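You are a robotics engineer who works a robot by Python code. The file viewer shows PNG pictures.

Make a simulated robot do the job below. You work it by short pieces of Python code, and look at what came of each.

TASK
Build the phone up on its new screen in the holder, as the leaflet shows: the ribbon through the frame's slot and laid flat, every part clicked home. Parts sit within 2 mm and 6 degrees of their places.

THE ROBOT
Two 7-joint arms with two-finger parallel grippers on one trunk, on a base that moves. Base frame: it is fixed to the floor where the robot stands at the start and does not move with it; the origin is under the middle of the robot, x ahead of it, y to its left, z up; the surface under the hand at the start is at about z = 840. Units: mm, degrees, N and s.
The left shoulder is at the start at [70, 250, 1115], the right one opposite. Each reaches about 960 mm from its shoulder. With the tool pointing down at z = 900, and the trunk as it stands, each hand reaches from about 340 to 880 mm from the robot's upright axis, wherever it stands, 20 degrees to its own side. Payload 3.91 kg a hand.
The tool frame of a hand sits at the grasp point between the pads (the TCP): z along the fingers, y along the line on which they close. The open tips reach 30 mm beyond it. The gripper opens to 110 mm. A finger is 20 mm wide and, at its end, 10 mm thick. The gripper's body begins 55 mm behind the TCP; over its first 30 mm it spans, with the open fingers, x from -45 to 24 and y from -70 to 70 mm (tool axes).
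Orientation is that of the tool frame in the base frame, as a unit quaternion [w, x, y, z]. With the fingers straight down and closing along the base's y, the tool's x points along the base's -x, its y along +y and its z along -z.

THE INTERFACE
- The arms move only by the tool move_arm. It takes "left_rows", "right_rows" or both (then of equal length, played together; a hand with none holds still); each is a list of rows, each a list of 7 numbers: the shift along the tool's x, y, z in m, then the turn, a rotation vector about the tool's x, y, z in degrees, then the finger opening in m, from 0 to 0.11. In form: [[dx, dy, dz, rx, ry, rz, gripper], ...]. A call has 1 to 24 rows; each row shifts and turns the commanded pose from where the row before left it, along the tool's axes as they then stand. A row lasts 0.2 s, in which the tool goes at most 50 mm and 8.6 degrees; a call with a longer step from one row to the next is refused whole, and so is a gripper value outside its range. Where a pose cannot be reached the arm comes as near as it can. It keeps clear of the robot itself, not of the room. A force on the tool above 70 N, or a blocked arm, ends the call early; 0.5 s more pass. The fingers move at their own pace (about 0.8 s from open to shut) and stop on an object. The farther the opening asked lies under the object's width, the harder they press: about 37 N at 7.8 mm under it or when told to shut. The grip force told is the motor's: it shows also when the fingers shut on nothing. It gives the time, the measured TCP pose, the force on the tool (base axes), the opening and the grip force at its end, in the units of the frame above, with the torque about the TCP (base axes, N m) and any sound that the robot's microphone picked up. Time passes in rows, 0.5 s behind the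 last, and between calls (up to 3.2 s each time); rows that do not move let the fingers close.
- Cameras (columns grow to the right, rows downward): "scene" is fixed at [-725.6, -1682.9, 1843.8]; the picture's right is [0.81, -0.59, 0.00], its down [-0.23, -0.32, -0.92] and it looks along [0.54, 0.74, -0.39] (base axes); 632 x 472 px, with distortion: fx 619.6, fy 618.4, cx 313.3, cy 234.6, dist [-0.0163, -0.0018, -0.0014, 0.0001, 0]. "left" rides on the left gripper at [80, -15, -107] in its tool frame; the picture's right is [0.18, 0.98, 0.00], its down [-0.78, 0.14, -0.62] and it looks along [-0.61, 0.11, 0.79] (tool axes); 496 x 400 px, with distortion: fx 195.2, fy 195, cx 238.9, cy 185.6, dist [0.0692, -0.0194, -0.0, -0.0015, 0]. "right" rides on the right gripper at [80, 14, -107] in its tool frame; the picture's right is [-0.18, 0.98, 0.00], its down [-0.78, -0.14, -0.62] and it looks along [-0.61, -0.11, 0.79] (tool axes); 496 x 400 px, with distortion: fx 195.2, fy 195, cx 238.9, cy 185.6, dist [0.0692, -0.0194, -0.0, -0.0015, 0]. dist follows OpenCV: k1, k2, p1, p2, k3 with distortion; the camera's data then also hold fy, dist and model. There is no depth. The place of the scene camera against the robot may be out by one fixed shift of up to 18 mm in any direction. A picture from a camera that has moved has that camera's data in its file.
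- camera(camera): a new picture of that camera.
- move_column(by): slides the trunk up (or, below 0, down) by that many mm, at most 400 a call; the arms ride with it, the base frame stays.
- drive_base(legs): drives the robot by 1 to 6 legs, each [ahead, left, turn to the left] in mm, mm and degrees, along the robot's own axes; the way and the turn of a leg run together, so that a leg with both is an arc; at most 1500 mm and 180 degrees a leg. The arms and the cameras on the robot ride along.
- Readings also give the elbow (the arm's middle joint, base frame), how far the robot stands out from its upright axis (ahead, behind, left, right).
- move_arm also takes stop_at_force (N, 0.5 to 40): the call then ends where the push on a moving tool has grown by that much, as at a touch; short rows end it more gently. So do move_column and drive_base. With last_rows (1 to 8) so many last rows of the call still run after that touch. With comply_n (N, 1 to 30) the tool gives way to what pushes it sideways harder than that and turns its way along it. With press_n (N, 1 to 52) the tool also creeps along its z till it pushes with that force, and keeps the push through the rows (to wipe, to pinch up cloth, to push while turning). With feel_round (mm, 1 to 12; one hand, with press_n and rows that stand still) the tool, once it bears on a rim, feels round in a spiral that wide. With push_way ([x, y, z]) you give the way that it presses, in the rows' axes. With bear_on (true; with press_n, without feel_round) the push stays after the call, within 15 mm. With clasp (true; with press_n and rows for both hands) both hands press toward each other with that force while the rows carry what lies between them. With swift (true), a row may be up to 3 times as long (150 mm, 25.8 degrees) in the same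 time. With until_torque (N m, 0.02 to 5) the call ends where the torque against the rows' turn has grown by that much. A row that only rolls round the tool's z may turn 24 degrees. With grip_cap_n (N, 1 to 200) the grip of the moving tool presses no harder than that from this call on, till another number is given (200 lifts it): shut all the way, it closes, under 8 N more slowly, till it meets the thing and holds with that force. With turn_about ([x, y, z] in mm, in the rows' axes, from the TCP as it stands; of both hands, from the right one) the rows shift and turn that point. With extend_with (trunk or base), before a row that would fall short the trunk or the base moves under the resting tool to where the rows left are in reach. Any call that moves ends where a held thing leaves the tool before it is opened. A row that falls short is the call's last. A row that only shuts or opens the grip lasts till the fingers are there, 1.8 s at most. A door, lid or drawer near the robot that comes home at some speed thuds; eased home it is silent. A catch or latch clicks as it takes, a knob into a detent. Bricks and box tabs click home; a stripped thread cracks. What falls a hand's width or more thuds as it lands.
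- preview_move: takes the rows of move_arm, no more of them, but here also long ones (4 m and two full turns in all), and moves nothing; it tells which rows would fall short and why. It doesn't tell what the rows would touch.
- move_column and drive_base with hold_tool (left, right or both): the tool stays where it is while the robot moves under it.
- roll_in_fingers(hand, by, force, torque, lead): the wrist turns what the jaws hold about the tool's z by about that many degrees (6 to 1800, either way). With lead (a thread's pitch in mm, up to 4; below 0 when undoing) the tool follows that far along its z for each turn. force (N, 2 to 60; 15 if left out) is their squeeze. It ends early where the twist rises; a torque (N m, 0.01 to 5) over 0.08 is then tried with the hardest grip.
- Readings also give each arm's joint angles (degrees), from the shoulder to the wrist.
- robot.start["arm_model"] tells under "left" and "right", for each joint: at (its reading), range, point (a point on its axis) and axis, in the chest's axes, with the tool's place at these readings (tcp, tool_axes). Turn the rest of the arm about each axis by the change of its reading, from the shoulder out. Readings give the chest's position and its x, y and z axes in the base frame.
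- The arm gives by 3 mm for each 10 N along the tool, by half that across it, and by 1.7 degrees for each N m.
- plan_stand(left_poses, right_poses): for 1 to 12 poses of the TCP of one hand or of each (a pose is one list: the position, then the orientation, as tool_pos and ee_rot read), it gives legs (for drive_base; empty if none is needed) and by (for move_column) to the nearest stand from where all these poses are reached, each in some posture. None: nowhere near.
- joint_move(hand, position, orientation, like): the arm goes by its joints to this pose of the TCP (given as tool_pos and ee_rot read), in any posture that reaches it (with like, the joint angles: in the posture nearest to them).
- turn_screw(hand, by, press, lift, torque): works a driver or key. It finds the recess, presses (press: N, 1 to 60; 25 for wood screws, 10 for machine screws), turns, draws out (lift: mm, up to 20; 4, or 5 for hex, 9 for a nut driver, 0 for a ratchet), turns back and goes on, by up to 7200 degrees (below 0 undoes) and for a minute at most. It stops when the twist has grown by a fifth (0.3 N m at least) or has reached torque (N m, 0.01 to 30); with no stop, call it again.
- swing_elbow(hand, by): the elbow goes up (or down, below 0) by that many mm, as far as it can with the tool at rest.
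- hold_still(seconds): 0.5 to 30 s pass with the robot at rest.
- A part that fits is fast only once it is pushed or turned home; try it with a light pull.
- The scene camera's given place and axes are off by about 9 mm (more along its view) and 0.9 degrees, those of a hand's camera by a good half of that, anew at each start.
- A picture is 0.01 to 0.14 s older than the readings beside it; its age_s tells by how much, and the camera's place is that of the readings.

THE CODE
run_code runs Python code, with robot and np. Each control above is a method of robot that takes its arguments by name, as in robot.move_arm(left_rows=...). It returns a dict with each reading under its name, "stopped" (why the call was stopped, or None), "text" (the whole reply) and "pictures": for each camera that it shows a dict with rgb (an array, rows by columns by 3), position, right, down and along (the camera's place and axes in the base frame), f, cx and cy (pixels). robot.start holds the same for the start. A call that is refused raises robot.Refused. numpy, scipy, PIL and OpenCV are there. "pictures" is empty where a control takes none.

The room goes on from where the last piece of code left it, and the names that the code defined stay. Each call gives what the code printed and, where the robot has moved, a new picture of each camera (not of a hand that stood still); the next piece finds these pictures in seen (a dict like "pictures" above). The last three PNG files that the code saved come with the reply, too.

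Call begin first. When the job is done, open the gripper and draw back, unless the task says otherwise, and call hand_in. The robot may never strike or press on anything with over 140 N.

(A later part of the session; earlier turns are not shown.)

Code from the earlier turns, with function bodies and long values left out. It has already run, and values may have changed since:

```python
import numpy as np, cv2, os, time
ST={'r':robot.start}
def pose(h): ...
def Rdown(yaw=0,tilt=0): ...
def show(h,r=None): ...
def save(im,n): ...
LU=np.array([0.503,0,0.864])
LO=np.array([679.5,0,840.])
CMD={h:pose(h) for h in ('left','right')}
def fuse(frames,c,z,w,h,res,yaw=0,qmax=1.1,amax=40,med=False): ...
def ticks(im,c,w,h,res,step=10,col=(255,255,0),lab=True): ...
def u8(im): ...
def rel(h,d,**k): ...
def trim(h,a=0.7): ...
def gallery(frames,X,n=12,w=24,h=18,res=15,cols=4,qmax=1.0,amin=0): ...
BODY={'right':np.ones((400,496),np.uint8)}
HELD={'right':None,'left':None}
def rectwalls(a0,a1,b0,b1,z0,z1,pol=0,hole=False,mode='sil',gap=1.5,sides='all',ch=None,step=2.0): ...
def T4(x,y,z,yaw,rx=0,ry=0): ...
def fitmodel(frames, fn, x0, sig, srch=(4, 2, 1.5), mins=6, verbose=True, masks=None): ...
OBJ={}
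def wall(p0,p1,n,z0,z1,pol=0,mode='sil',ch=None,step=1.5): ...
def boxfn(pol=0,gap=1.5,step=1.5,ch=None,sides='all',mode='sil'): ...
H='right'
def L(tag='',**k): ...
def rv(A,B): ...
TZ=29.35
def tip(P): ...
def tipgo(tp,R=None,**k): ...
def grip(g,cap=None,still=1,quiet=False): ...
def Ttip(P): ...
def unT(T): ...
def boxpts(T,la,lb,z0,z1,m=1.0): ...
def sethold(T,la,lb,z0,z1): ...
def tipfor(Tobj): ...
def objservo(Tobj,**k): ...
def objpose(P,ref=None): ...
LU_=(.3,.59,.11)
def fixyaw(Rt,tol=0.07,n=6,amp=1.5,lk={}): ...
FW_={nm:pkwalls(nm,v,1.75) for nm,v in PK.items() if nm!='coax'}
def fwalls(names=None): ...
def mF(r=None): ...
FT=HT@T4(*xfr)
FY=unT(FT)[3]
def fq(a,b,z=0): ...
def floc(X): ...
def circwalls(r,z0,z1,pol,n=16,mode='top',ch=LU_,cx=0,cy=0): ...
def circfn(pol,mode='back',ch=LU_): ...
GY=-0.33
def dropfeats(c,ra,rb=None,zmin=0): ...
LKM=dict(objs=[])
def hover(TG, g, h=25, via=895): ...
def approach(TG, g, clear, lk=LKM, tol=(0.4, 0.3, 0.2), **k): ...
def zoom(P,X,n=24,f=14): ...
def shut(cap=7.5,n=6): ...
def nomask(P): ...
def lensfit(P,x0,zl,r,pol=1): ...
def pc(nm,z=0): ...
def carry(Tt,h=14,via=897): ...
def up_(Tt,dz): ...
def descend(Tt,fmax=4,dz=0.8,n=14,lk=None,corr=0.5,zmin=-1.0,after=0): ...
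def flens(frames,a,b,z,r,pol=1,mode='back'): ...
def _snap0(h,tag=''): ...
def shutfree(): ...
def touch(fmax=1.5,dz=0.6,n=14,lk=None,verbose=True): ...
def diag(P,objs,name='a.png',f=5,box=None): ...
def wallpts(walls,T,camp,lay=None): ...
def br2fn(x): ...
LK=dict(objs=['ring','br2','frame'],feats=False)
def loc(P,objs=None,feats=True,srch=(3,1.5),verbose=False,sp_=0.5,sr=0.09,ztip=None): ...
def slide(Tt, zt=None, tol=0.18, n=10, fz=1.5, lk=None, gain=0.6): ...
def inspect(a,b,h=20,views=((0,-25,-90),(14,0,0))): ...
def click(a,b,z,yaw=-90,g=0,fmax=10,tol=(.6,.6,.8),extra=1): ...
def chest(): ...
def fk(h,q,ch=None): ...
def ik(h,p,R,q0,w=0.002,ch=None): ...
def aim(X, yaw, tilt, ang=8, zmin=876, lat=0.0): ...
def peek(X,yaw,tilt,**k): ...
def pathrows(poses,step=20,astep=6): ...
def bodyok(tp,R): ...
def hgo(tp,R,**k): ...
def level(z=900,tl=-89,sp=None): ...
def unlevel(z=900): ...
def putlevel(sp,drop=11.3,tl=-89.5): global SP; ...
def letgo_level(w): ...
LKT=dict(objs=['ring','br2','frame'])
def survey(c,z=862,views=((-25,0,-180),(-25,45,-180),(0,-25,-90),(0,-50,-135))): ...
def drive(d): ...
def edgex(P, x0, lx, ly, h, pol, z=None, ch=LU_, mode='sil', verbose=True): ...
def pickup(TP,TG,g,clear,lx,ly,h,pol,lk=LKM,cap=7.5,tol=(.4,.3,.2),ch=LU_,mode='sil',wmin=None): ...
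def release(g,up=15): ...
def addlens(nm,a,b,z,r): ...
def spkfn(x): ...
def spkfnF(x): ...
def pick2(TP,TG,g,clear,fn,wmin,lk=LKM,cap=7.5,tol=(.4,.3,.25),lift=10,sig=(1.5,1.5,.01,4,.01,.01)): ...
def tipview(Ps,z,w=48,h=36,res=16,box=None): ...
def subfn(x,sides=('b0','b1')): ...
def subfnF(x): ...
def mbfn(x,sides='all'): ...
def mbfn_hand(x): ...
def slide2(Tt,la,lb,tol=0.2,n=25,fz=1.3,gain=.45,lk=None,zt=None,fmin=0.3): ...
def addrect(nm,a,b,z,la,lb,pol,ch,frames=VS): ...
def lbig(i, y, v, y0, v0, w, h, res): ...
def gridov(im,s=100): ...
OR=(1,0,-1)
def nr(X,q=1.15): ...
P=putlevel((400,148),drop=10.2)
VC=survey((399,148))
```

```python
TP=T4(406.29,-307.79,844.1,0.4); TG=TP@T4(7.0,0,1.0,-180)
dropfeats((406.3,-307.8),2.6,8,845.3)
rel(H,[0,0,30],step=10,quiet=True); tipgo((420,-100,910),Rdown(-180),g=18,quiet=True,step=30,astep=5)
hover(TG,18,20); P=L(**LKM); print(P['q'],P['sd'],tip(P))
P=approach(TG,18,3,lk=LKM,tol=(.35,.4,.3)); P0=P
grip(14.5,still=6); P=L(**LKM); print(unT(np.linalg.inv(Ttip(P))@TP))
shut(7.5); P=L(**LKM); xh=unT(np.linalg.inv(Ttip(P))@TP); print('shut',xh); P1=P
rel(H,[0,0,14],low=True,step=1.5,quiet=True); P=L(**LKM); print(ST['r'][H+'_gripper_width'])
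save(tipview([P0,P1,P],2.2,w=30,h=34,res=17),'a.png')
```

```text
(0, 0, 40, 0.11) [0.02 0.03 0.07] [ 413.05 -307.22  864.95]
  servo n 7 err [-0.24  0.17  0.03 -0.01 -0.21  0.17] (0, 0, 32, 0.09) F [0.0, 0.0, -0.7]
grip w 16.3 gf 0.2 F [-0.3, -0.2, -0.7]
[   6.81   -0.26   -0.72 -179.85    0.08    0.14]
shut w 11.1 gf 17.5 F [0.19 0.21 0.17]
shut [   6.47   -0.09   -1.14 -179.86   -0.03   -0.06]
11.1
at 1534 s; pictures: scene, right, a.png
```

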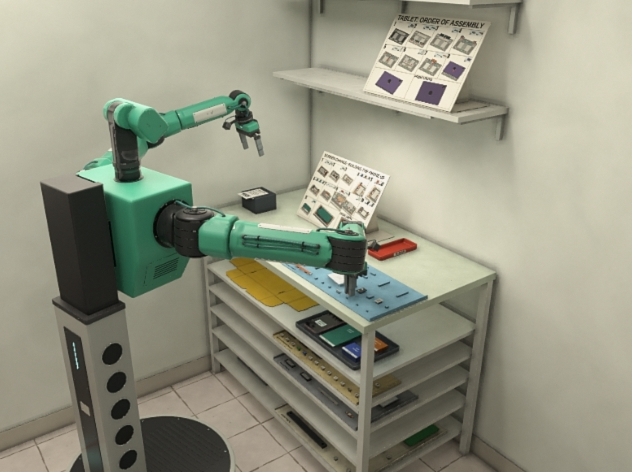

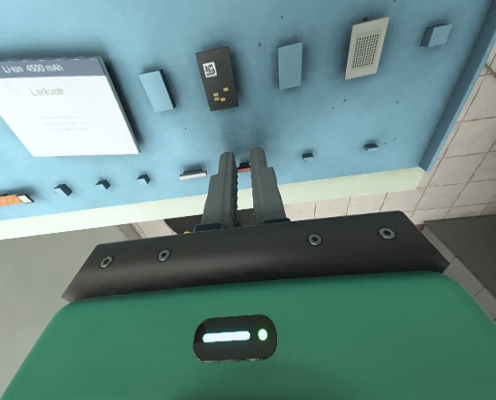

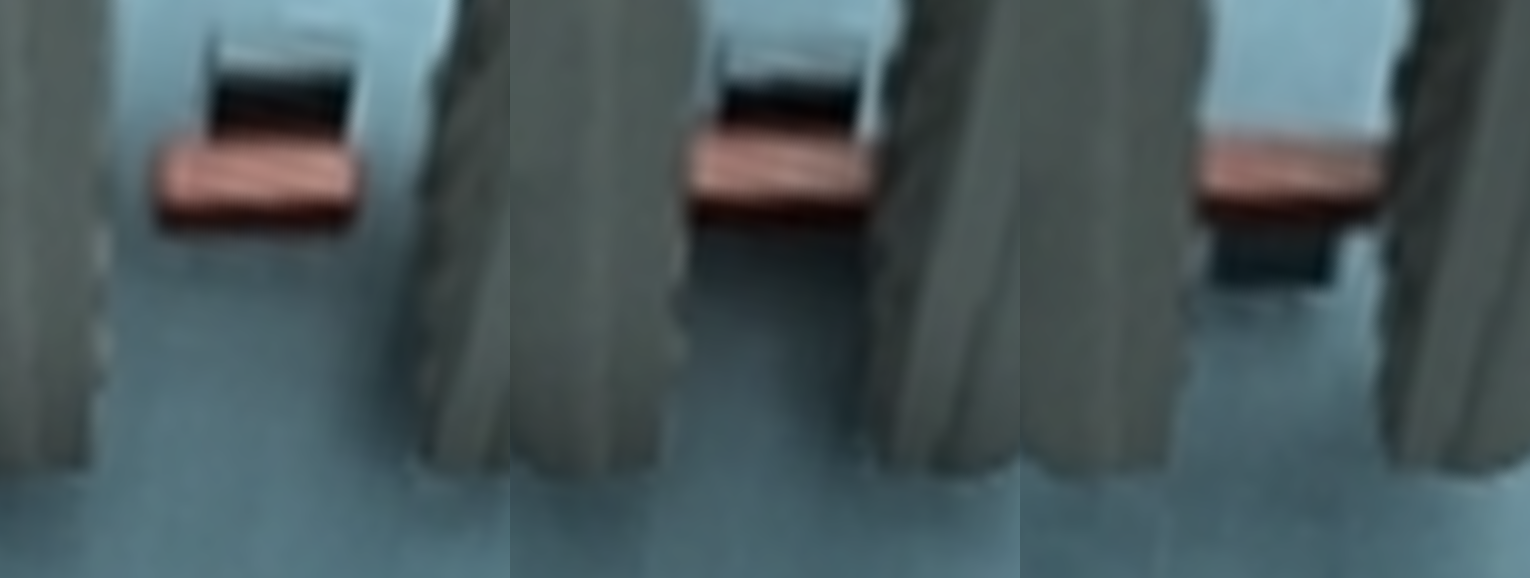

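```python
HELD[H]=[boxpts(T4(7,GY,-1,0),4,12,0,3.5)]
rel(H,[0,0,45],step=10,quiet=True)
SP=np.array([398.,228.]); tipgo((*SP,900),Rdown(-180),quiet=True,step=20,astep=5); r=level(tl=-89.5); show(H); print(r['right_joint angles'],r['right_elbow'],pose(H)[0]-CMD[H][0],rv(pose(H)[1],CMD[H][1]))
```

```text
right p [367.5 231.2 901. ] ypr [-158.12   89.56   21.72] F [0.0, 0.5, 0.7] w 11.7 gf 7.3 stop None
[86.7, -20.7, -136.6, 72.5, -157.7, 99.2, 134.7] [215.9, -38.3, 1160.1] [-1.15  3.2   0.74] [-0.16 -0.1   0.16]
at 1547 s; pictures: scene, right
```

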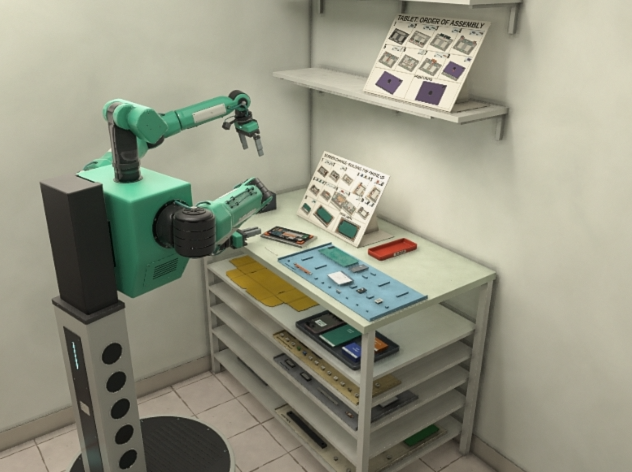

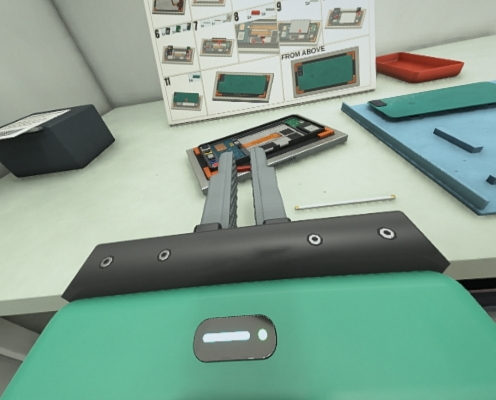

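```python
trim(H,.7); tl=-89.5; zt=840.5+10.0
hgo((*SP,zt+8),Rdown(-180,tl),step=5,stop_at_force=4,still=1,quiet=True); trim(H,.5)
hgo((*SP,zt+3),Rdown(-180,tl),step=1.5,stop_at_force=3,still=3,quiet=True); print(mF(),rv(pose(H)[1],Rdown(-180,-90)))
for k in range(14):
    rel(H,[0,0,-.5],low=True,quiet=True,still=4); f=mF(); p,R=pose(H)
    if f[2]>1.0: break
print('tip',p+R[:,2]*TZ,'F',f,k)
im=letgo_level(17); HELD[H]=None; save(im,'a.png')
VK=survey((397,228),views=((-25,0,-180),(0,-25,-90),(0,-50,-135),(30,0,0)))
save(gallery(VK,(397,228,842),n=4,w=26,h=26,res=15,qmax=1.3),'b.png')
```

```text
[-0.14  0.27 -0.24] [-0.16  0.32  0.32]
tip [397.75 228.5  851.33] F [-0.28  1.96  3.53] 7
[(45, 0.15, 4, 0.08), (413, 0.14, 2, 0.7), (97, 0.14, 8, 0.1), (187, 0.09, 2, 0.19)]
at 1583 s; pictures: scene, right, a.png, b.png
```

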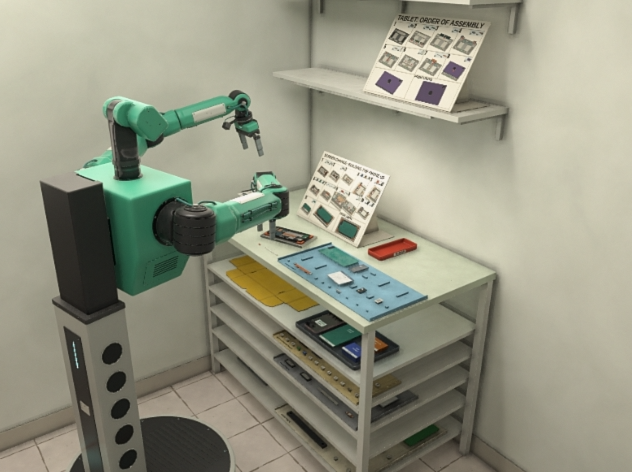

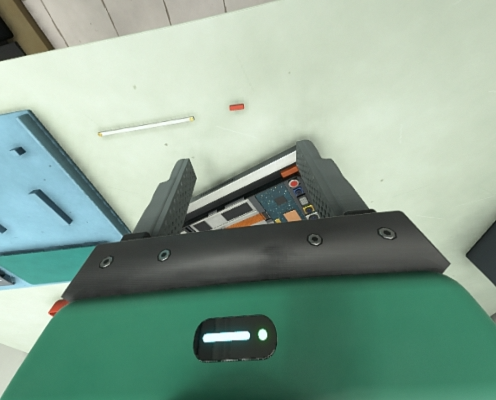

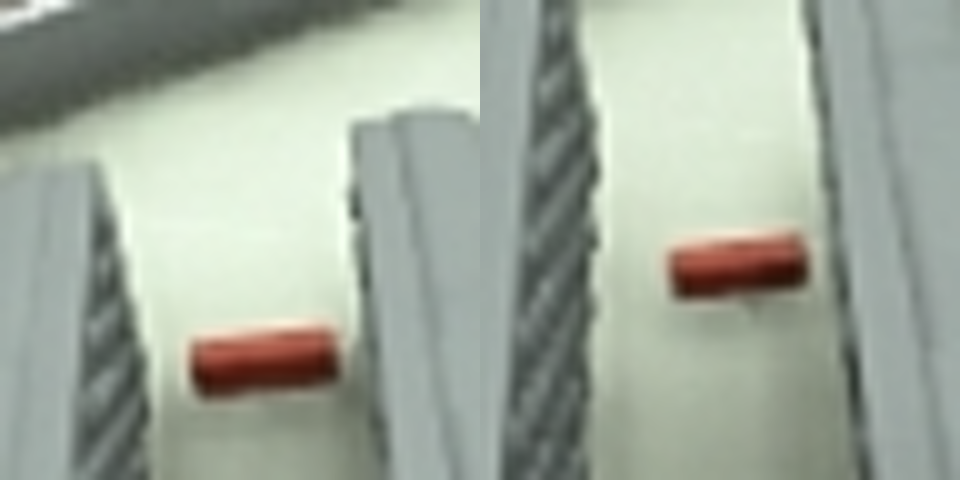

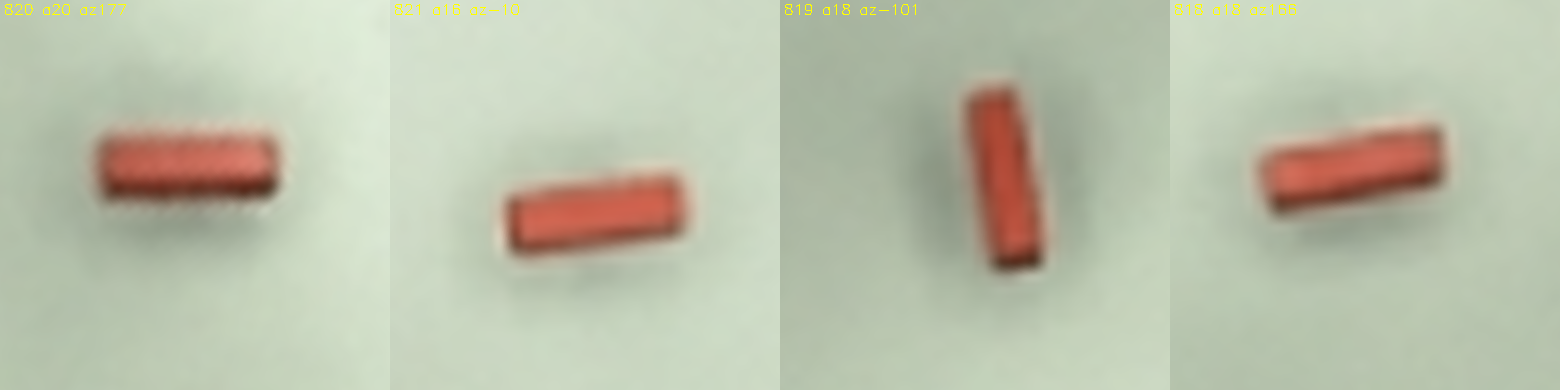

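```python
rel(H,[0,0,60],step=12,quiet=True); tipgo((300,30,960),Rdown(-60),quiet=True,step=30,astep=5); drive(200)
V=[]
for tp,yw in (((425,148,876),0),((440,200,880),0),((398,110,876),-90),((398,190,876),-90),((410,140,876),-45)):
    tipgo(tp,Rdown(yw),g=100,quiet=True,still=2,step=25,astep=6); trim(H,.4); V.append(L('tab',**LKT)); print(V[-1]['q'],V[-1]['sd'])
VC2=V
YL=(1,0,-1)
for fs in (VC+VK,VC2):
    g1=fitmodel(fs,circfn(-1,'top',YL),[398.3,188.6,844,1.6],[1,1,2,.3],srch=(2,1.5),mins=2)
    g2=fitmodel(fs,circfn(-1,'top',YL),[398.8,106.6,844,1.6],[1,1,2,.3],srch=(2,1.5),mins=2)
    xr=fitmodel(fs,boxfn(pol=1,ch=(0,1,0),gap=.8,step=.6),[396.3,228.2,840.5,0,3.4,12,4],[2,2,1,8,1,1,1],srch=(2,1.5),mins=4)
```

```text
[-38.3, -0.5, 14.0] [267.2, 507.8, 1287.9] [681.8, 471.7, 1180.1] None
right p [491.1  78.7 987.3] ypr [-59.75   0.06   0.1 ] F [-1.0, -0.2, 0.2] w 80.0 gf 0.1 stop None
(131, 0.09, 23, 0.04) [0.07 0.08 0.07]
(275, 0.11, 6, 0.05) [0.1  0.08 0.11]
(170, 0.14, 7, 0.36) [0.09 0.09 0.21]
(343, 0.18, 2, 0.54) [0.08 0.1  0.19]
(249, 0.11, 2, 0.05) [0.12 0.09 0.19]
fit [398.36 188.52 843.46   1.54] sd [0.04 0.03 0.11 0.02] n 256 med 0.18
fit [398.91 106.55 843.17   1.59] sd [0.05 0.07 0.13 0.03] n 224 med 0.2
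fit [395.2  227.63 841.    -2.61   3.44  11.91   3.11] sd [0.03 0.06 0.26 0.57 0.15 0.13 0.46] n 168 med 0.1
fit [398.17 188.54 843.67   1.42] sd [0.05 0.04 0.16 0.03] n 160 med 0.16
fit [398.9  106.63 843.39   1.51] sd [0.06 0.13 0.23 0.03] n 160 med 0.1
fit [395.15 227.59 840.96  -2.63   3.55  11.75   3.26] sd [0.04 0.05 0.32 0.49 0.11 0.14 0.51] n 168 med 0.11
at 1602 s; pictures: scene, right, left
```

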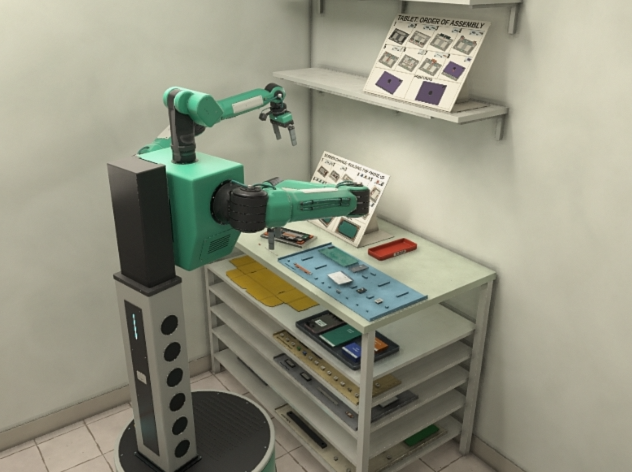

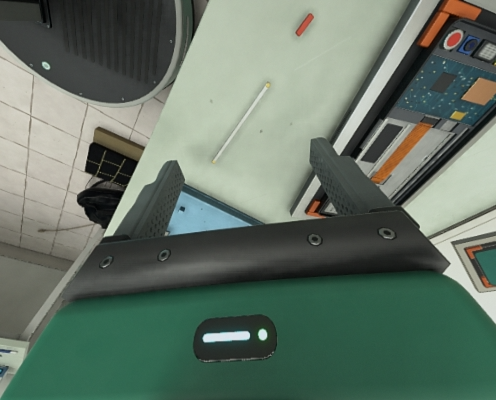

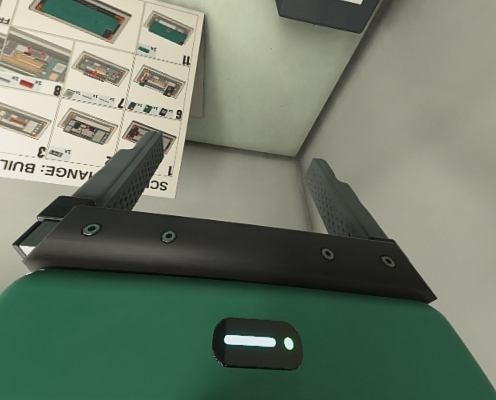

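```python
TP=T4(398.6,147.55,840.3,0.42); TG=TP@T4(-7.5,0,1.3,0)
def cxfn(x):
    W=circwalls(1.52,3.1,3.1,-1,mode='top',ch=YL,cy=40.97)+circwalls(1.52,3.1,3.1,-1,mode='top',ch=YL,cy=-40.97)
    return W,T4(*x[:6])
P=approach(TG,92,3,lk=LKT,tol=(.35,.4,.25)); P0=P
print(P['sd'])
grip(88.5,still=6); P=L(**LKT); x0=unT(np.linalg.inv(Ttip(P))@TP); print(x0); f0=fitmodel([nomask(P)],cxfn,x0,[1,1,.01,2,.01,.01],srch=(2,1.5),mins=2); P0=P
shut(7.5); P=L(**LKT); xh=unT(np.linalg.inv(Ttip(P))@TP); print('shut',xh); P1=P; f1=fitmodel([nomask(P)],cxfn,xh,[1,1,.01,2,.01,.01],srch=(2,1.5),mins=2)
rel(H,[0,0,10],low=True,step=1.5,quiet=True); P=L(**LKT); print(ST['r'][H+'_gripper_width']); f2=fitmodel([nomask(P)],cxfn,xh,[1,1,.01,2,.01,.01],srch=(2,1.5),mins=2)
save(np.vstack([tipview([Pp],1.8,w=110,h=34,res=13) for Pp in (P0,P1,P)]),'a.png')
```

```text
servo n 8 err [-0.3   0.37  0.03 -0.01  0.01  0.09] (0, 0, 17, 0.04) F [1.0, -0.4, -0.2]
[0.14 0.11 0.18]
grip w 87.9 gf 0.0 F [-1.3, 0.6, 0.4]
[ 7.54 -0.11 -1.4   0.09  0.08 -0.08]
fit [ 7.27  0.01 -1.4   0.04  0.08 -0.08] sd [0.07 0.06 0.01 0.09 0.01 0.01] n 64 med 0.07
shut w 85.3 gf 7.0 F [-0.04  0.47  1.81]
shut [ 7.3  -0.45 -1.36  0.08 -0.09  0.11]
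fit [ 7.2  -0.36 -1.36  0.09 -0.09  0.11] sd [0.07 0.06 0.01 0.1  0.01 0.01] n 64 med 0.09
85.3
fit [ 7.18 -0.4  -1.36  0.07 -0.09  0.11] sd [0.07 0.06 0.01 0.1  0.01 0.01] n 64 med 0.1
at 1616 s; pictures: scene, right, a.png
```

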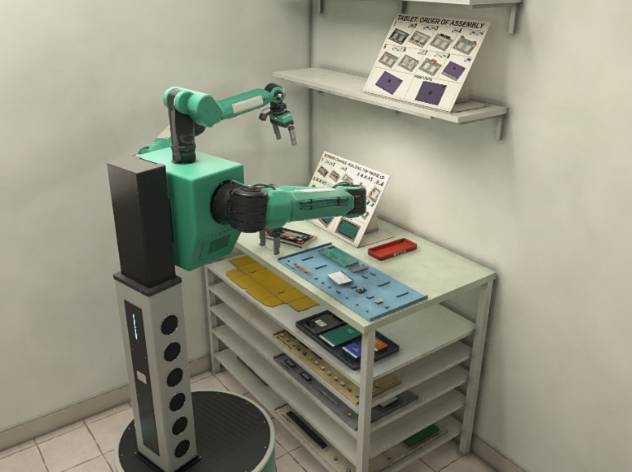

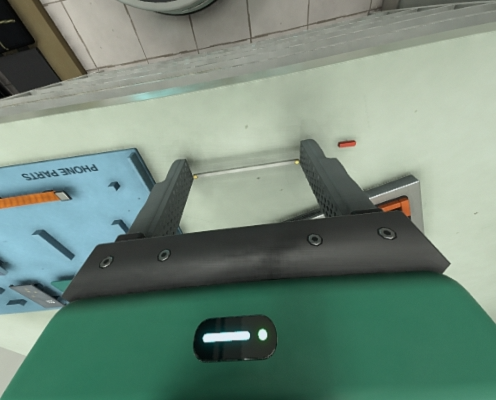

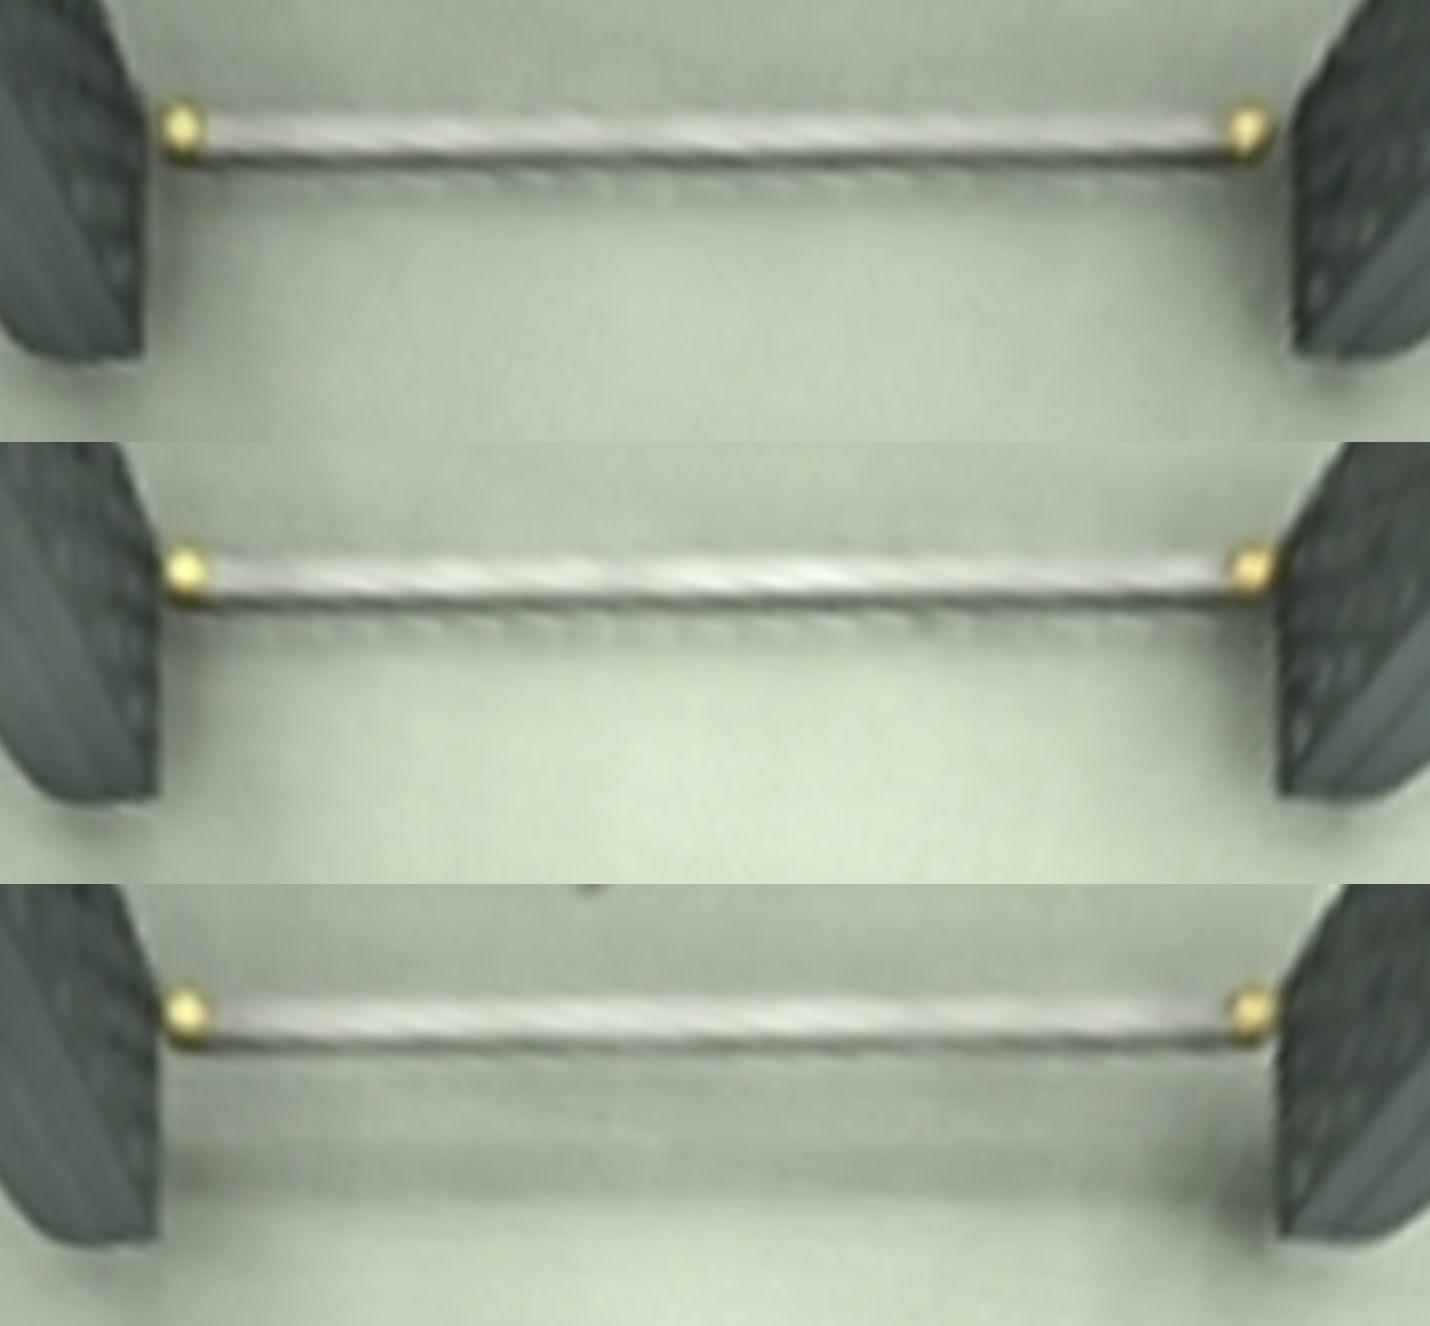

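```python
sethold(T4(7.3,-0.42,-1.36,0.08),3.4,86,0,3.2)
Tt=pc('coax')
carry(Tt,h=10)
P=objservo(up_(Tt,6),tol=(.4,.4,.6),lk=LK,gain=.6)
rel(H,[0,0,-2.5],low=True,step=1,quiet=True,still=2); print(mF())
P=fixyaw(tipfor(Tt)[1],lk=LK,tol=.08)
P=objservo(up_(Tt,2.6),tol=(.2,.2,.4),lk=LK,gain=.5,n=14)
print(objpose(P,Tt)); f2=fitmodel([nomask(P)],cxfn,xh,[1,1,.01,2,.01,.01],srch=(2,1.5),mins=2)
save(tipview([P],1.8,w=110,h=40,res=14),'a.png')
```

```text
servo n 4 err [-0.01  0.21  0.12 -0.2   0.07  0.18] (443, 0.12, 0, 0) F [0.6, 0.1, 0.4]
[-0.28 -0.18  0.2 ]
  yaw err 0.17  yaw err -0.46  yaw err 0.04
  servo n 8 err [-0.06  0.   -0.38 -0.15  0.08  0.04] (445, 0.11, 0, 0) F [0.1, -0.5, -0.4]
[ 0.06 -0.    2.98 -0.04  0.15 -0.08]
fit [ 7.29 -0.37 -1.36  0.05 -0.09  0.11] sd [0.07 0.07 0.01 0.1  0.01 0.01] n 64 med 0.14
at 1628 s; pictures: scene, right, a.png
```

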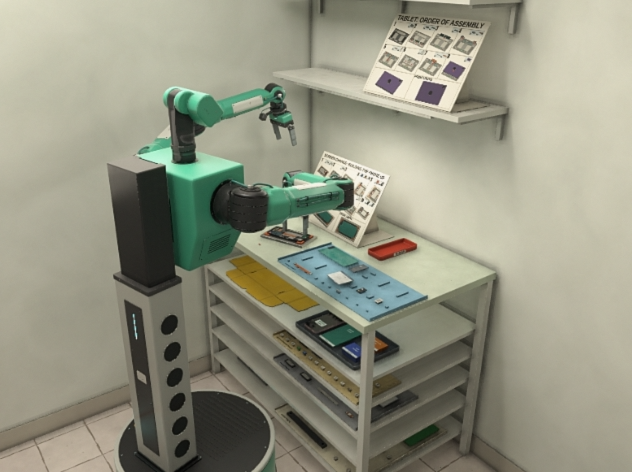

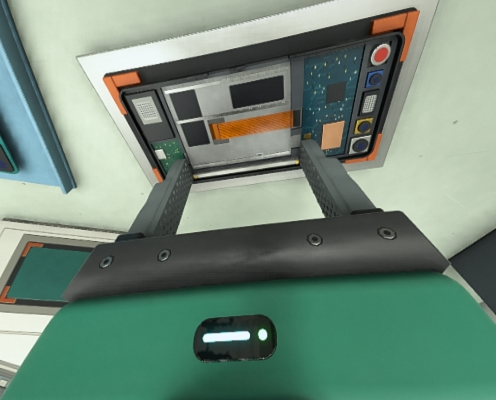

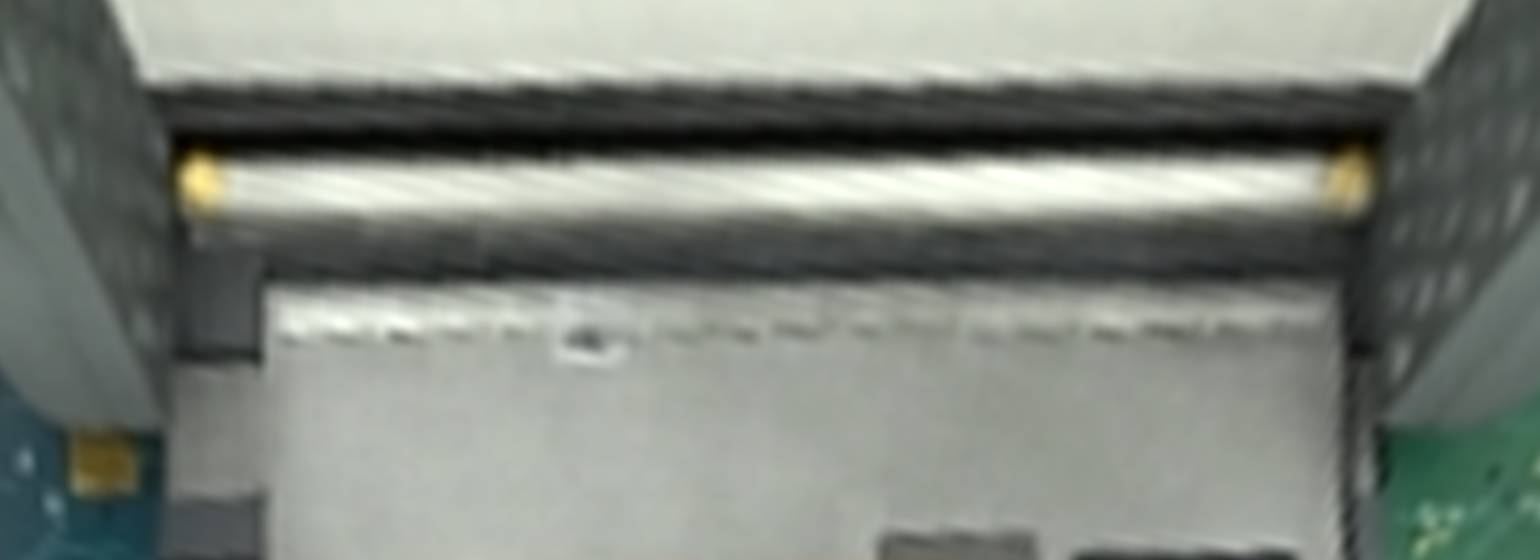

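```python
P,o,f=descend(Tt,fmax=1.8,dz=0.5,n=10,corr=.4,zmin=-.5)
```

```text
[ 0.33  0.3   1.88 -0.03  0.15 -0.09] F [ 0.36  0.36 -0.15]
   [ 0.37  0.23  1.9  -0.04  0.16 -0.09] F [-0.31 -0.06 -0.15]
   [ 0.36  0.26  1.89 -0.04  0.16 -0.09] F [ 0.29  0.05 -0.05]
   [-0.11 -0.01  0.93 -0.03  0.11 -0.05] F [ 0.   -0.21  0.42]
   [-0.11 -0.    0.94 -0.04  0.08 -0.04] F [ 0.2  -0.21  0.29]
   [-0.11 -0.01  0.93 -0.03  0.08 -0.05] F [0.17 0.29 0.57]
   [-0.13  0.05  0.87 -0.02  0.05 -0.12] F [0.34 0.37 2.44]
at 1636 s; pictures: scene
```

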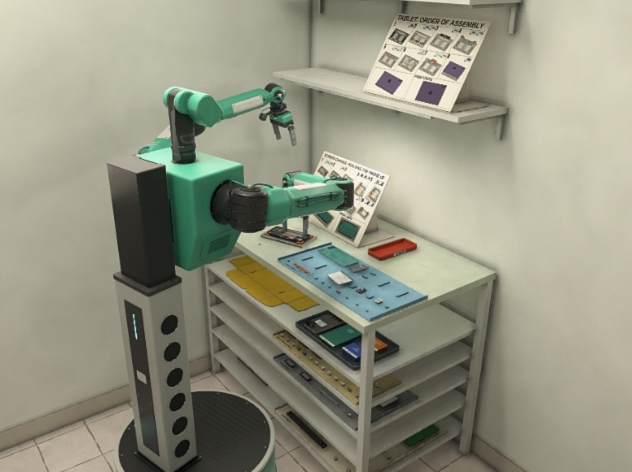

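```python
release(89)
V=inspect(28,-13.5,views=((10,0,0),(0,-20,-90)))
def cxF(x):
    W,T=cxfn(x); return W,FT@T
x=fitmodel([dict(v,mask=BODY[H]) for v in V],cxF,[32.15,-13.5,0,0,0,0],[2,2,2,2,2,0.01],srch=(2,1.5),mins=2)
save(u8(fuse(V,fq(26,-13.5,0)[:2],FT[2,3]+2.5,110,30,14,yaw=FY)),'a.png')
if abs(x[0]-32.15)<0.5 and x[2]<0.8:
    tipgo(fq(29.5-26.7,-13.5,24),Rdown(FY-90),g=44,low=True,quiet=True,step=20,astep=6); grip(44,still=6)
    ok=click(29.8-26.8,-13.5,3.0,yaw=-90,g=44,fmax=9)
```

```text
grip w 88.7 gf 0.7 F [0.7, -0.3, 3.7]
fit [ 31.86 -13.38  -0.14  -0.01  -0.23  -0.  ] sd [0.06 0.06 0.13 0.08 0.19 0.01] n 128 med 0.17
grip w 43.6 gf 0.1 F [0.5, 0.2, -0.1]
   [  4.03 -13.86   6.44] F [-0.18 -0.12  0.22]
   [  3.49 -14.07   5.43] F [-0.39 -0.4   0.09]
   [  3.82 -13.88   4.42] F [ 0.24 -0.21  0.11]
   [  3.57 -13.91   3.3 ] F [ 0.5  -0.03  0.2 ]
   >> heard: snap
   [  3.89 -13.91   3.02] F [ 0.21 -0.63  2.28]
clicked
at 1658 s; pictures: scene, right, a.png
```

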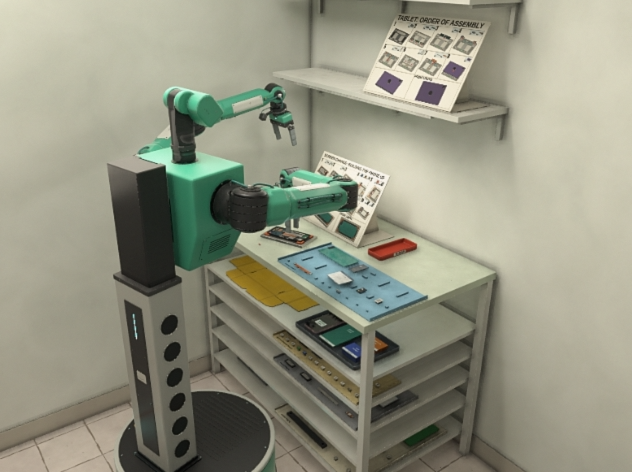

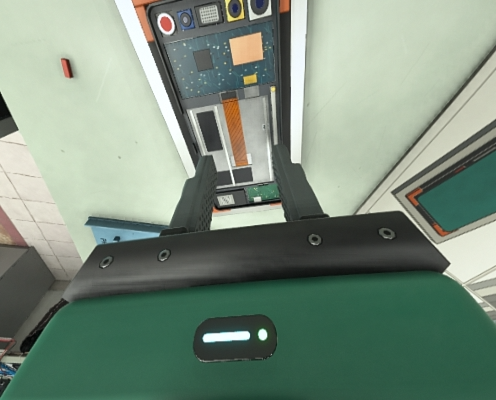

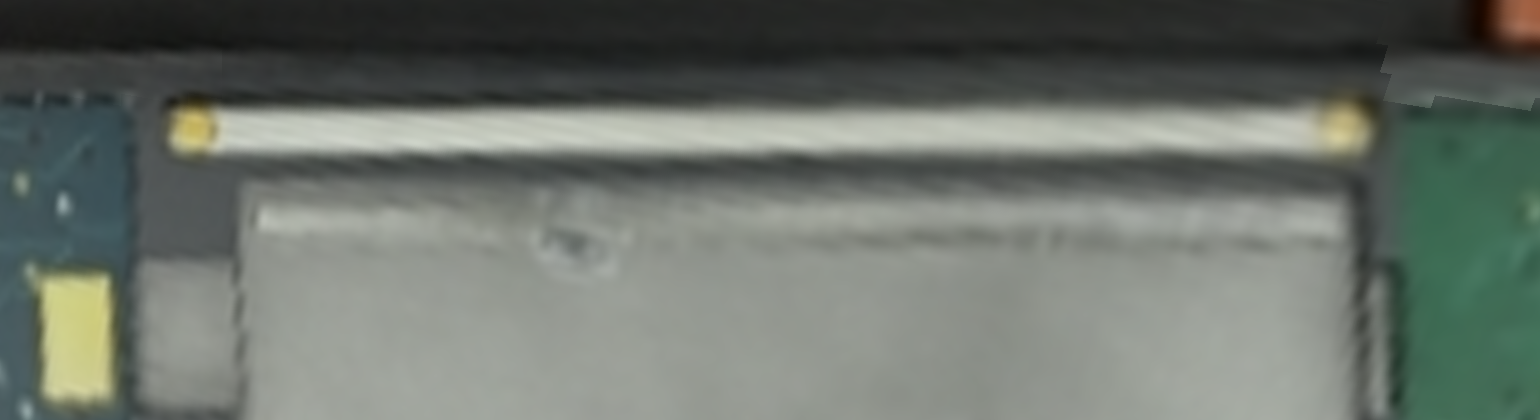

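```python
TP=T4(400.6,-57.78,850.8,0.71); TG=TP@T4(0,0,-0.9,-90)
def fxfn(x,strip=True):
    W=[]
    if strip: W+=[wall((s*5.05,b0),(s*5.05,b1),(s,0),.38,.38,-1,'top',OR,1.5) for s in (1,-1) for b0,b1 in ((12,42),)]
    for s in (1,-1): W+=rectwalls(-3.96,3.96,s*47.9-3.46,s*47.9+3.46,2.4,2.4,pol=-1,gap=1,step=.6,ch=LU_,mode='top')
    return W,T4(*x[:6])
dropfeats((400.6,-57.8),7,55,848.5)
P=approach(TG,16,2.0,lk=LKM,tol=(.4,.25,.25)); P0=P
x0=unT(np.linalg.inv(Ttip(P))@TP); print(x0); f0=fitmodel([nomask(P)],fxfn,x0,[1,1,1,2,2,.01],srch=(2,1.5),mins=3)
save(tipview([P],1.3,w=50,h=120,res=8),'a.png')
```

```text
servo n 5 err [ 0.23 -0.08  0.12 -0.19  0.   -0.2 ] (0, 0, 19, 0.03) F [-0.9, 1.3, 1.2]
[ 0.23 -0.41  1.02 89.8   0.    0.19]
fit [ 0.2  -0.38  1.14 89.82 -0.07  0.19] sd [0.21 0.06 0.51 0.07 0.38 0.01] n 118 med 0.06
at 1667 s; pictures: scene, right, a.png
```

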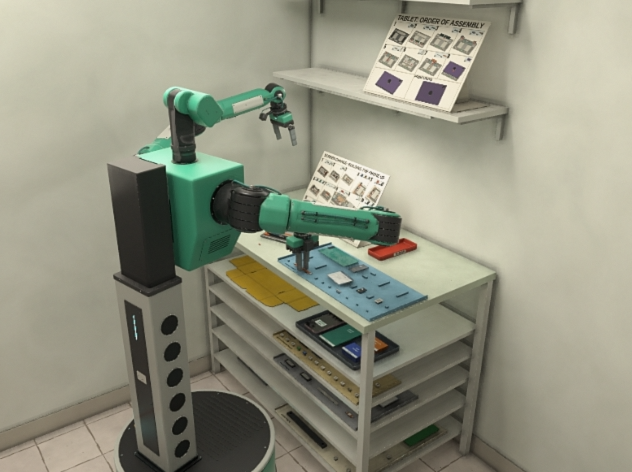

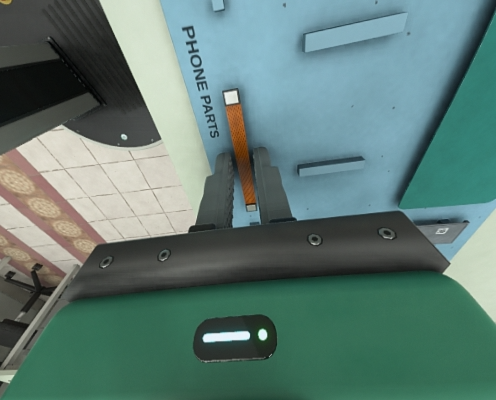

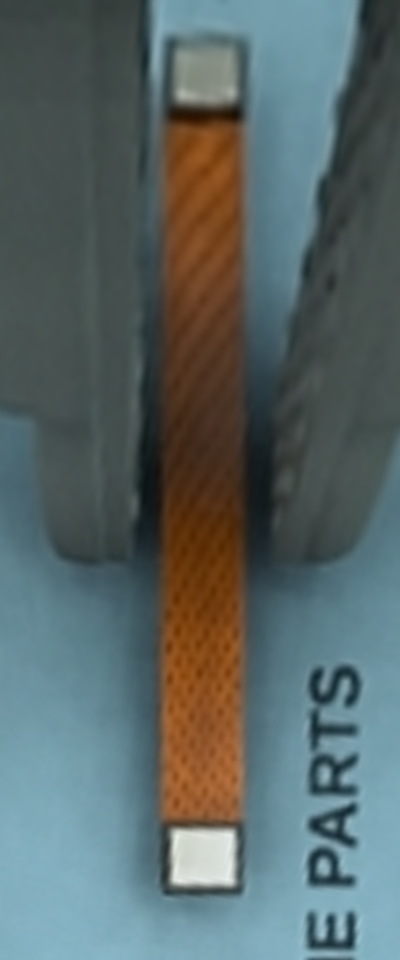

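```python
grip(12.5,cap=6,still=8); P=L(**LKM); print(unT(np.linalg.inv(Ttip(P))@TP))
shut(6); P=L(**LKM); xh=unT(np.linalg.inv(Ttip(P))@TP); print('shut',xh); P1=P; f1=fitmodel([nomask(P)],fxfn,xh,[1,1,1,2,2,.01],srch=(2,1.5),mins=3)
rel(H,[0,0,4],low=True,step=1,quiet=True,still=3); P=L(**LKM); print(ST['r'][H+'_gripper_width'],ST['r'][H+'_grasp_force']); f2=fitmodel([nomask(P)],fxfn,xh,[1,1,1,2,2,.01],srch=(2,1.5),mins=3)
save(tipview([P0,P1,P],1.3,w=50,h=120,res=8),'a.png')
```

```text
grip w 13.2 gf 0.0 F [-0.7, -1.2, 0.4]
[-0.1  -0.87  0.73 89.84 -0.04 -0.17]
shut w 8.9 gf 18.6 F [-0.16  0.12  0.14]
shut [-0.14 -0.27  0.64 89.85 -0.01 -0.23]
fit [-0.   -0.32  1.73 90.18 -0.23 -0.23] sd [0.22 0.07 0.54 0.1  0.42 0.01] n 103 med 0.13
8.9 18.8
fit [-0.02 -0.3   1.77 90.19 -0.22 -0.23] sd [0.22 0.07 0.54 0.1  0.42 0.01] n 103 med 0.14
at 1672 s; pictures: scene, right, a.png
```

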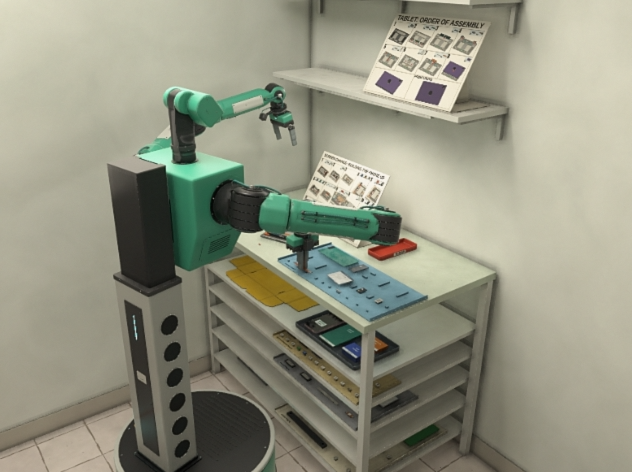

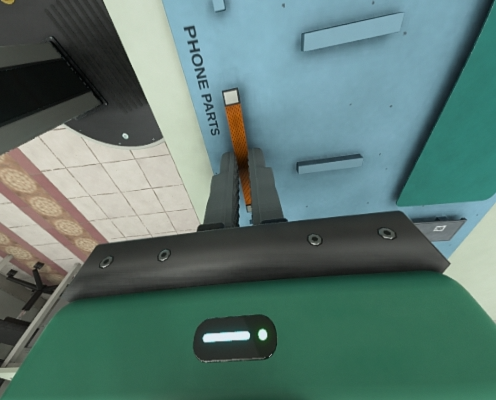

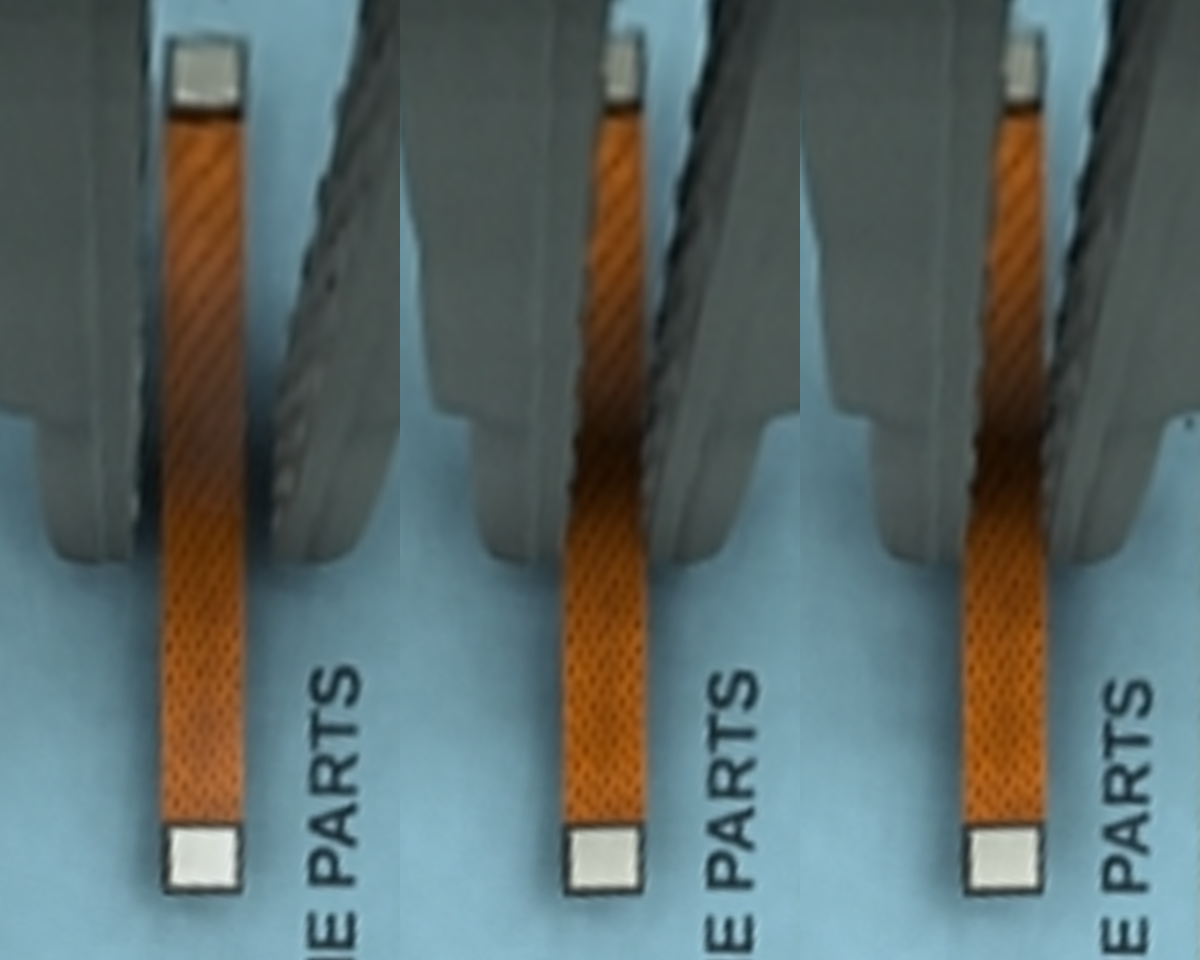

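```python
sethold(T4(0,-0.31,1.7,90.18),10.2,105,0,2.5)
Tt=FT@T4(16.88,-13.5,0,0)
FW_hide={k:FW_.pop(k) for k in ('nflex','au')}; OBJ['frame']=(fwalls(),FT)
carry(Tt,h=11)
P=objservo(up_(Tt,8),tol=(.4,.4,.6),lk=LK,gain=.6)
P=fixyaw(tipfor(Tt)[1],lk=LK,tol=.08)
f2=fitmodel([nomask(P)],fxfn,f2,[1,1,1,2,2,.01],srch=(2,1.5),mins=3); print(ST['r'][H+'_gripper_width'],ST['r'][H+'_grasp_force'])
P=touch(1.2,lk=LK); print(floc(tip(P)),objpose(P,Tt))
save(tipview([P],1.3,w=50,h=130,res=9),'a.png')
```

```text
servo n 6 err [-0.09  0.18 -0.26  0.01  0.07 -0.  ] (226, 0.16, 0, 0) F [-0.3, -0.3, 0.3]
  yaw err -0.00
fit [-0.1  -0.27  2.23 90.14 -0.18 -0.23] sd [0.22 0.07 0.53 0.09 0.41 0.01] n 109 med 0.1
8.9 18.7
touch tip [542.94 207.57 858.78] F [-0.51 -0.63  2.36] steps 6 [0.05 0.05 0.13]
[ 17.03 -13.16   3.18] [-0.16  0.34  4.88  0.1  -0.06 -0.06]
at 1690 s; pictures: scene, right, a.png
```

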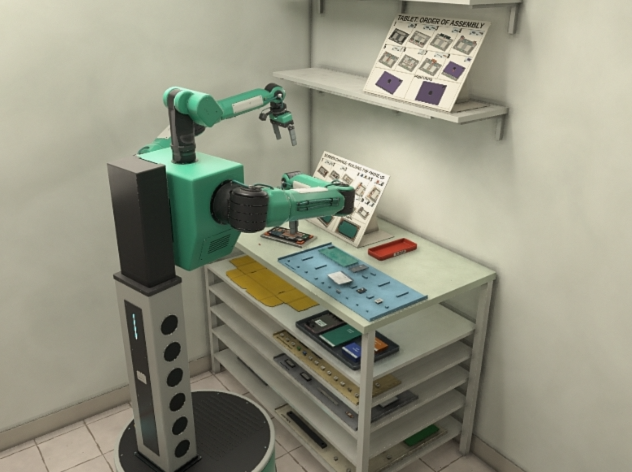

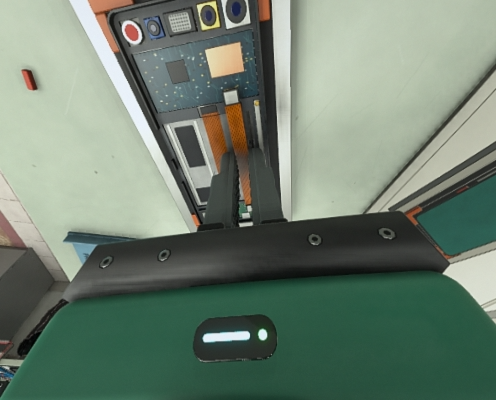

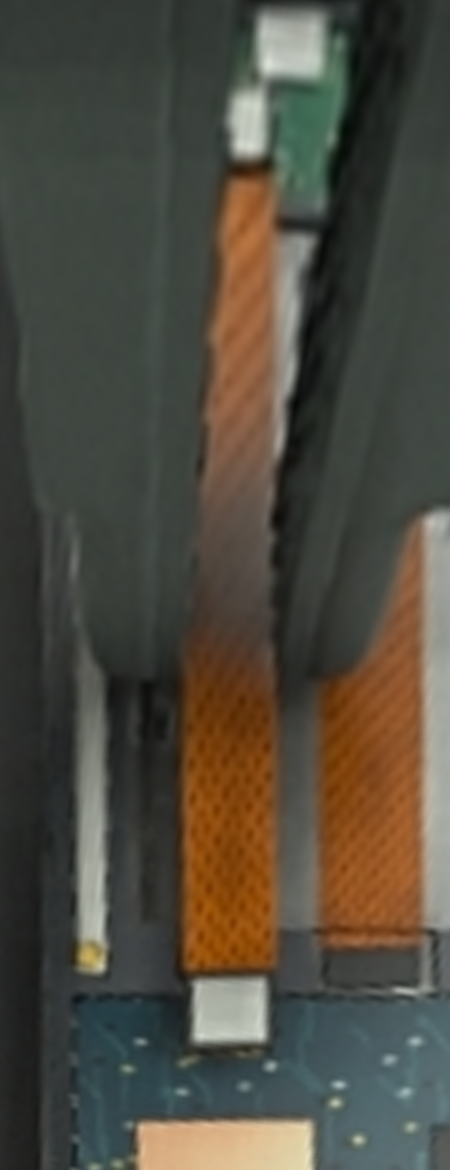

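```python
P,o,ok=slide2(Tt,0,105,tol=.2,n=20)
f2=fitmodel([nomask(P)],fxfn,f2,[1,1,1,2,2,.01],srch=(2,1.5),mins=3)
if ok:
    release(13)
    V=inspect(17,-13.5,views=((0,-25,-90),(0,35,-90),(25,0,0)))
    def fxF(x):
        W,T=fxfn(x); return W,FT@T
    x=fitmodel([dict(v,mask=BODY[H]) for v in V],fxF,[16.9,-13.5,0,0,0,0],[2,2,2,2,2,5],srch=(2,1.5),mins=3)
    save(u8(fuse(V,fq(17,-13.5,0)[:2],FT[2,3]+1.5,125,40,12.5,yaw=FY)),'a.png')
```

```text
slide n 15
[[ 0.16 -0.25  4.93  0.08  0.13]
 [ 0.32 -0.08  4.99 -0.35  2.17]
 [ 0.01  0.03  5.39 -0.21  0.82]
 [ 0.12  0.15  5.38  0.01  0.37]]
fit [-0.18 -0.3   2.41 90.06 -0.01 -0.23] sd [0.22 0.07 0.52 0.09 0.4  0.01] n 104 med 0.09
grip w 12.8 gf 0.2 F [0.6, -0.3, 3.1]
fit [ 16.49 -13.13  -0.25   0.03   0.06  -0.33] sd [0.03 0.03 0.07 0.04 0.09 0.84] n 354 med 0.09
at 1713 s; pictures: scene, right, a.png
```

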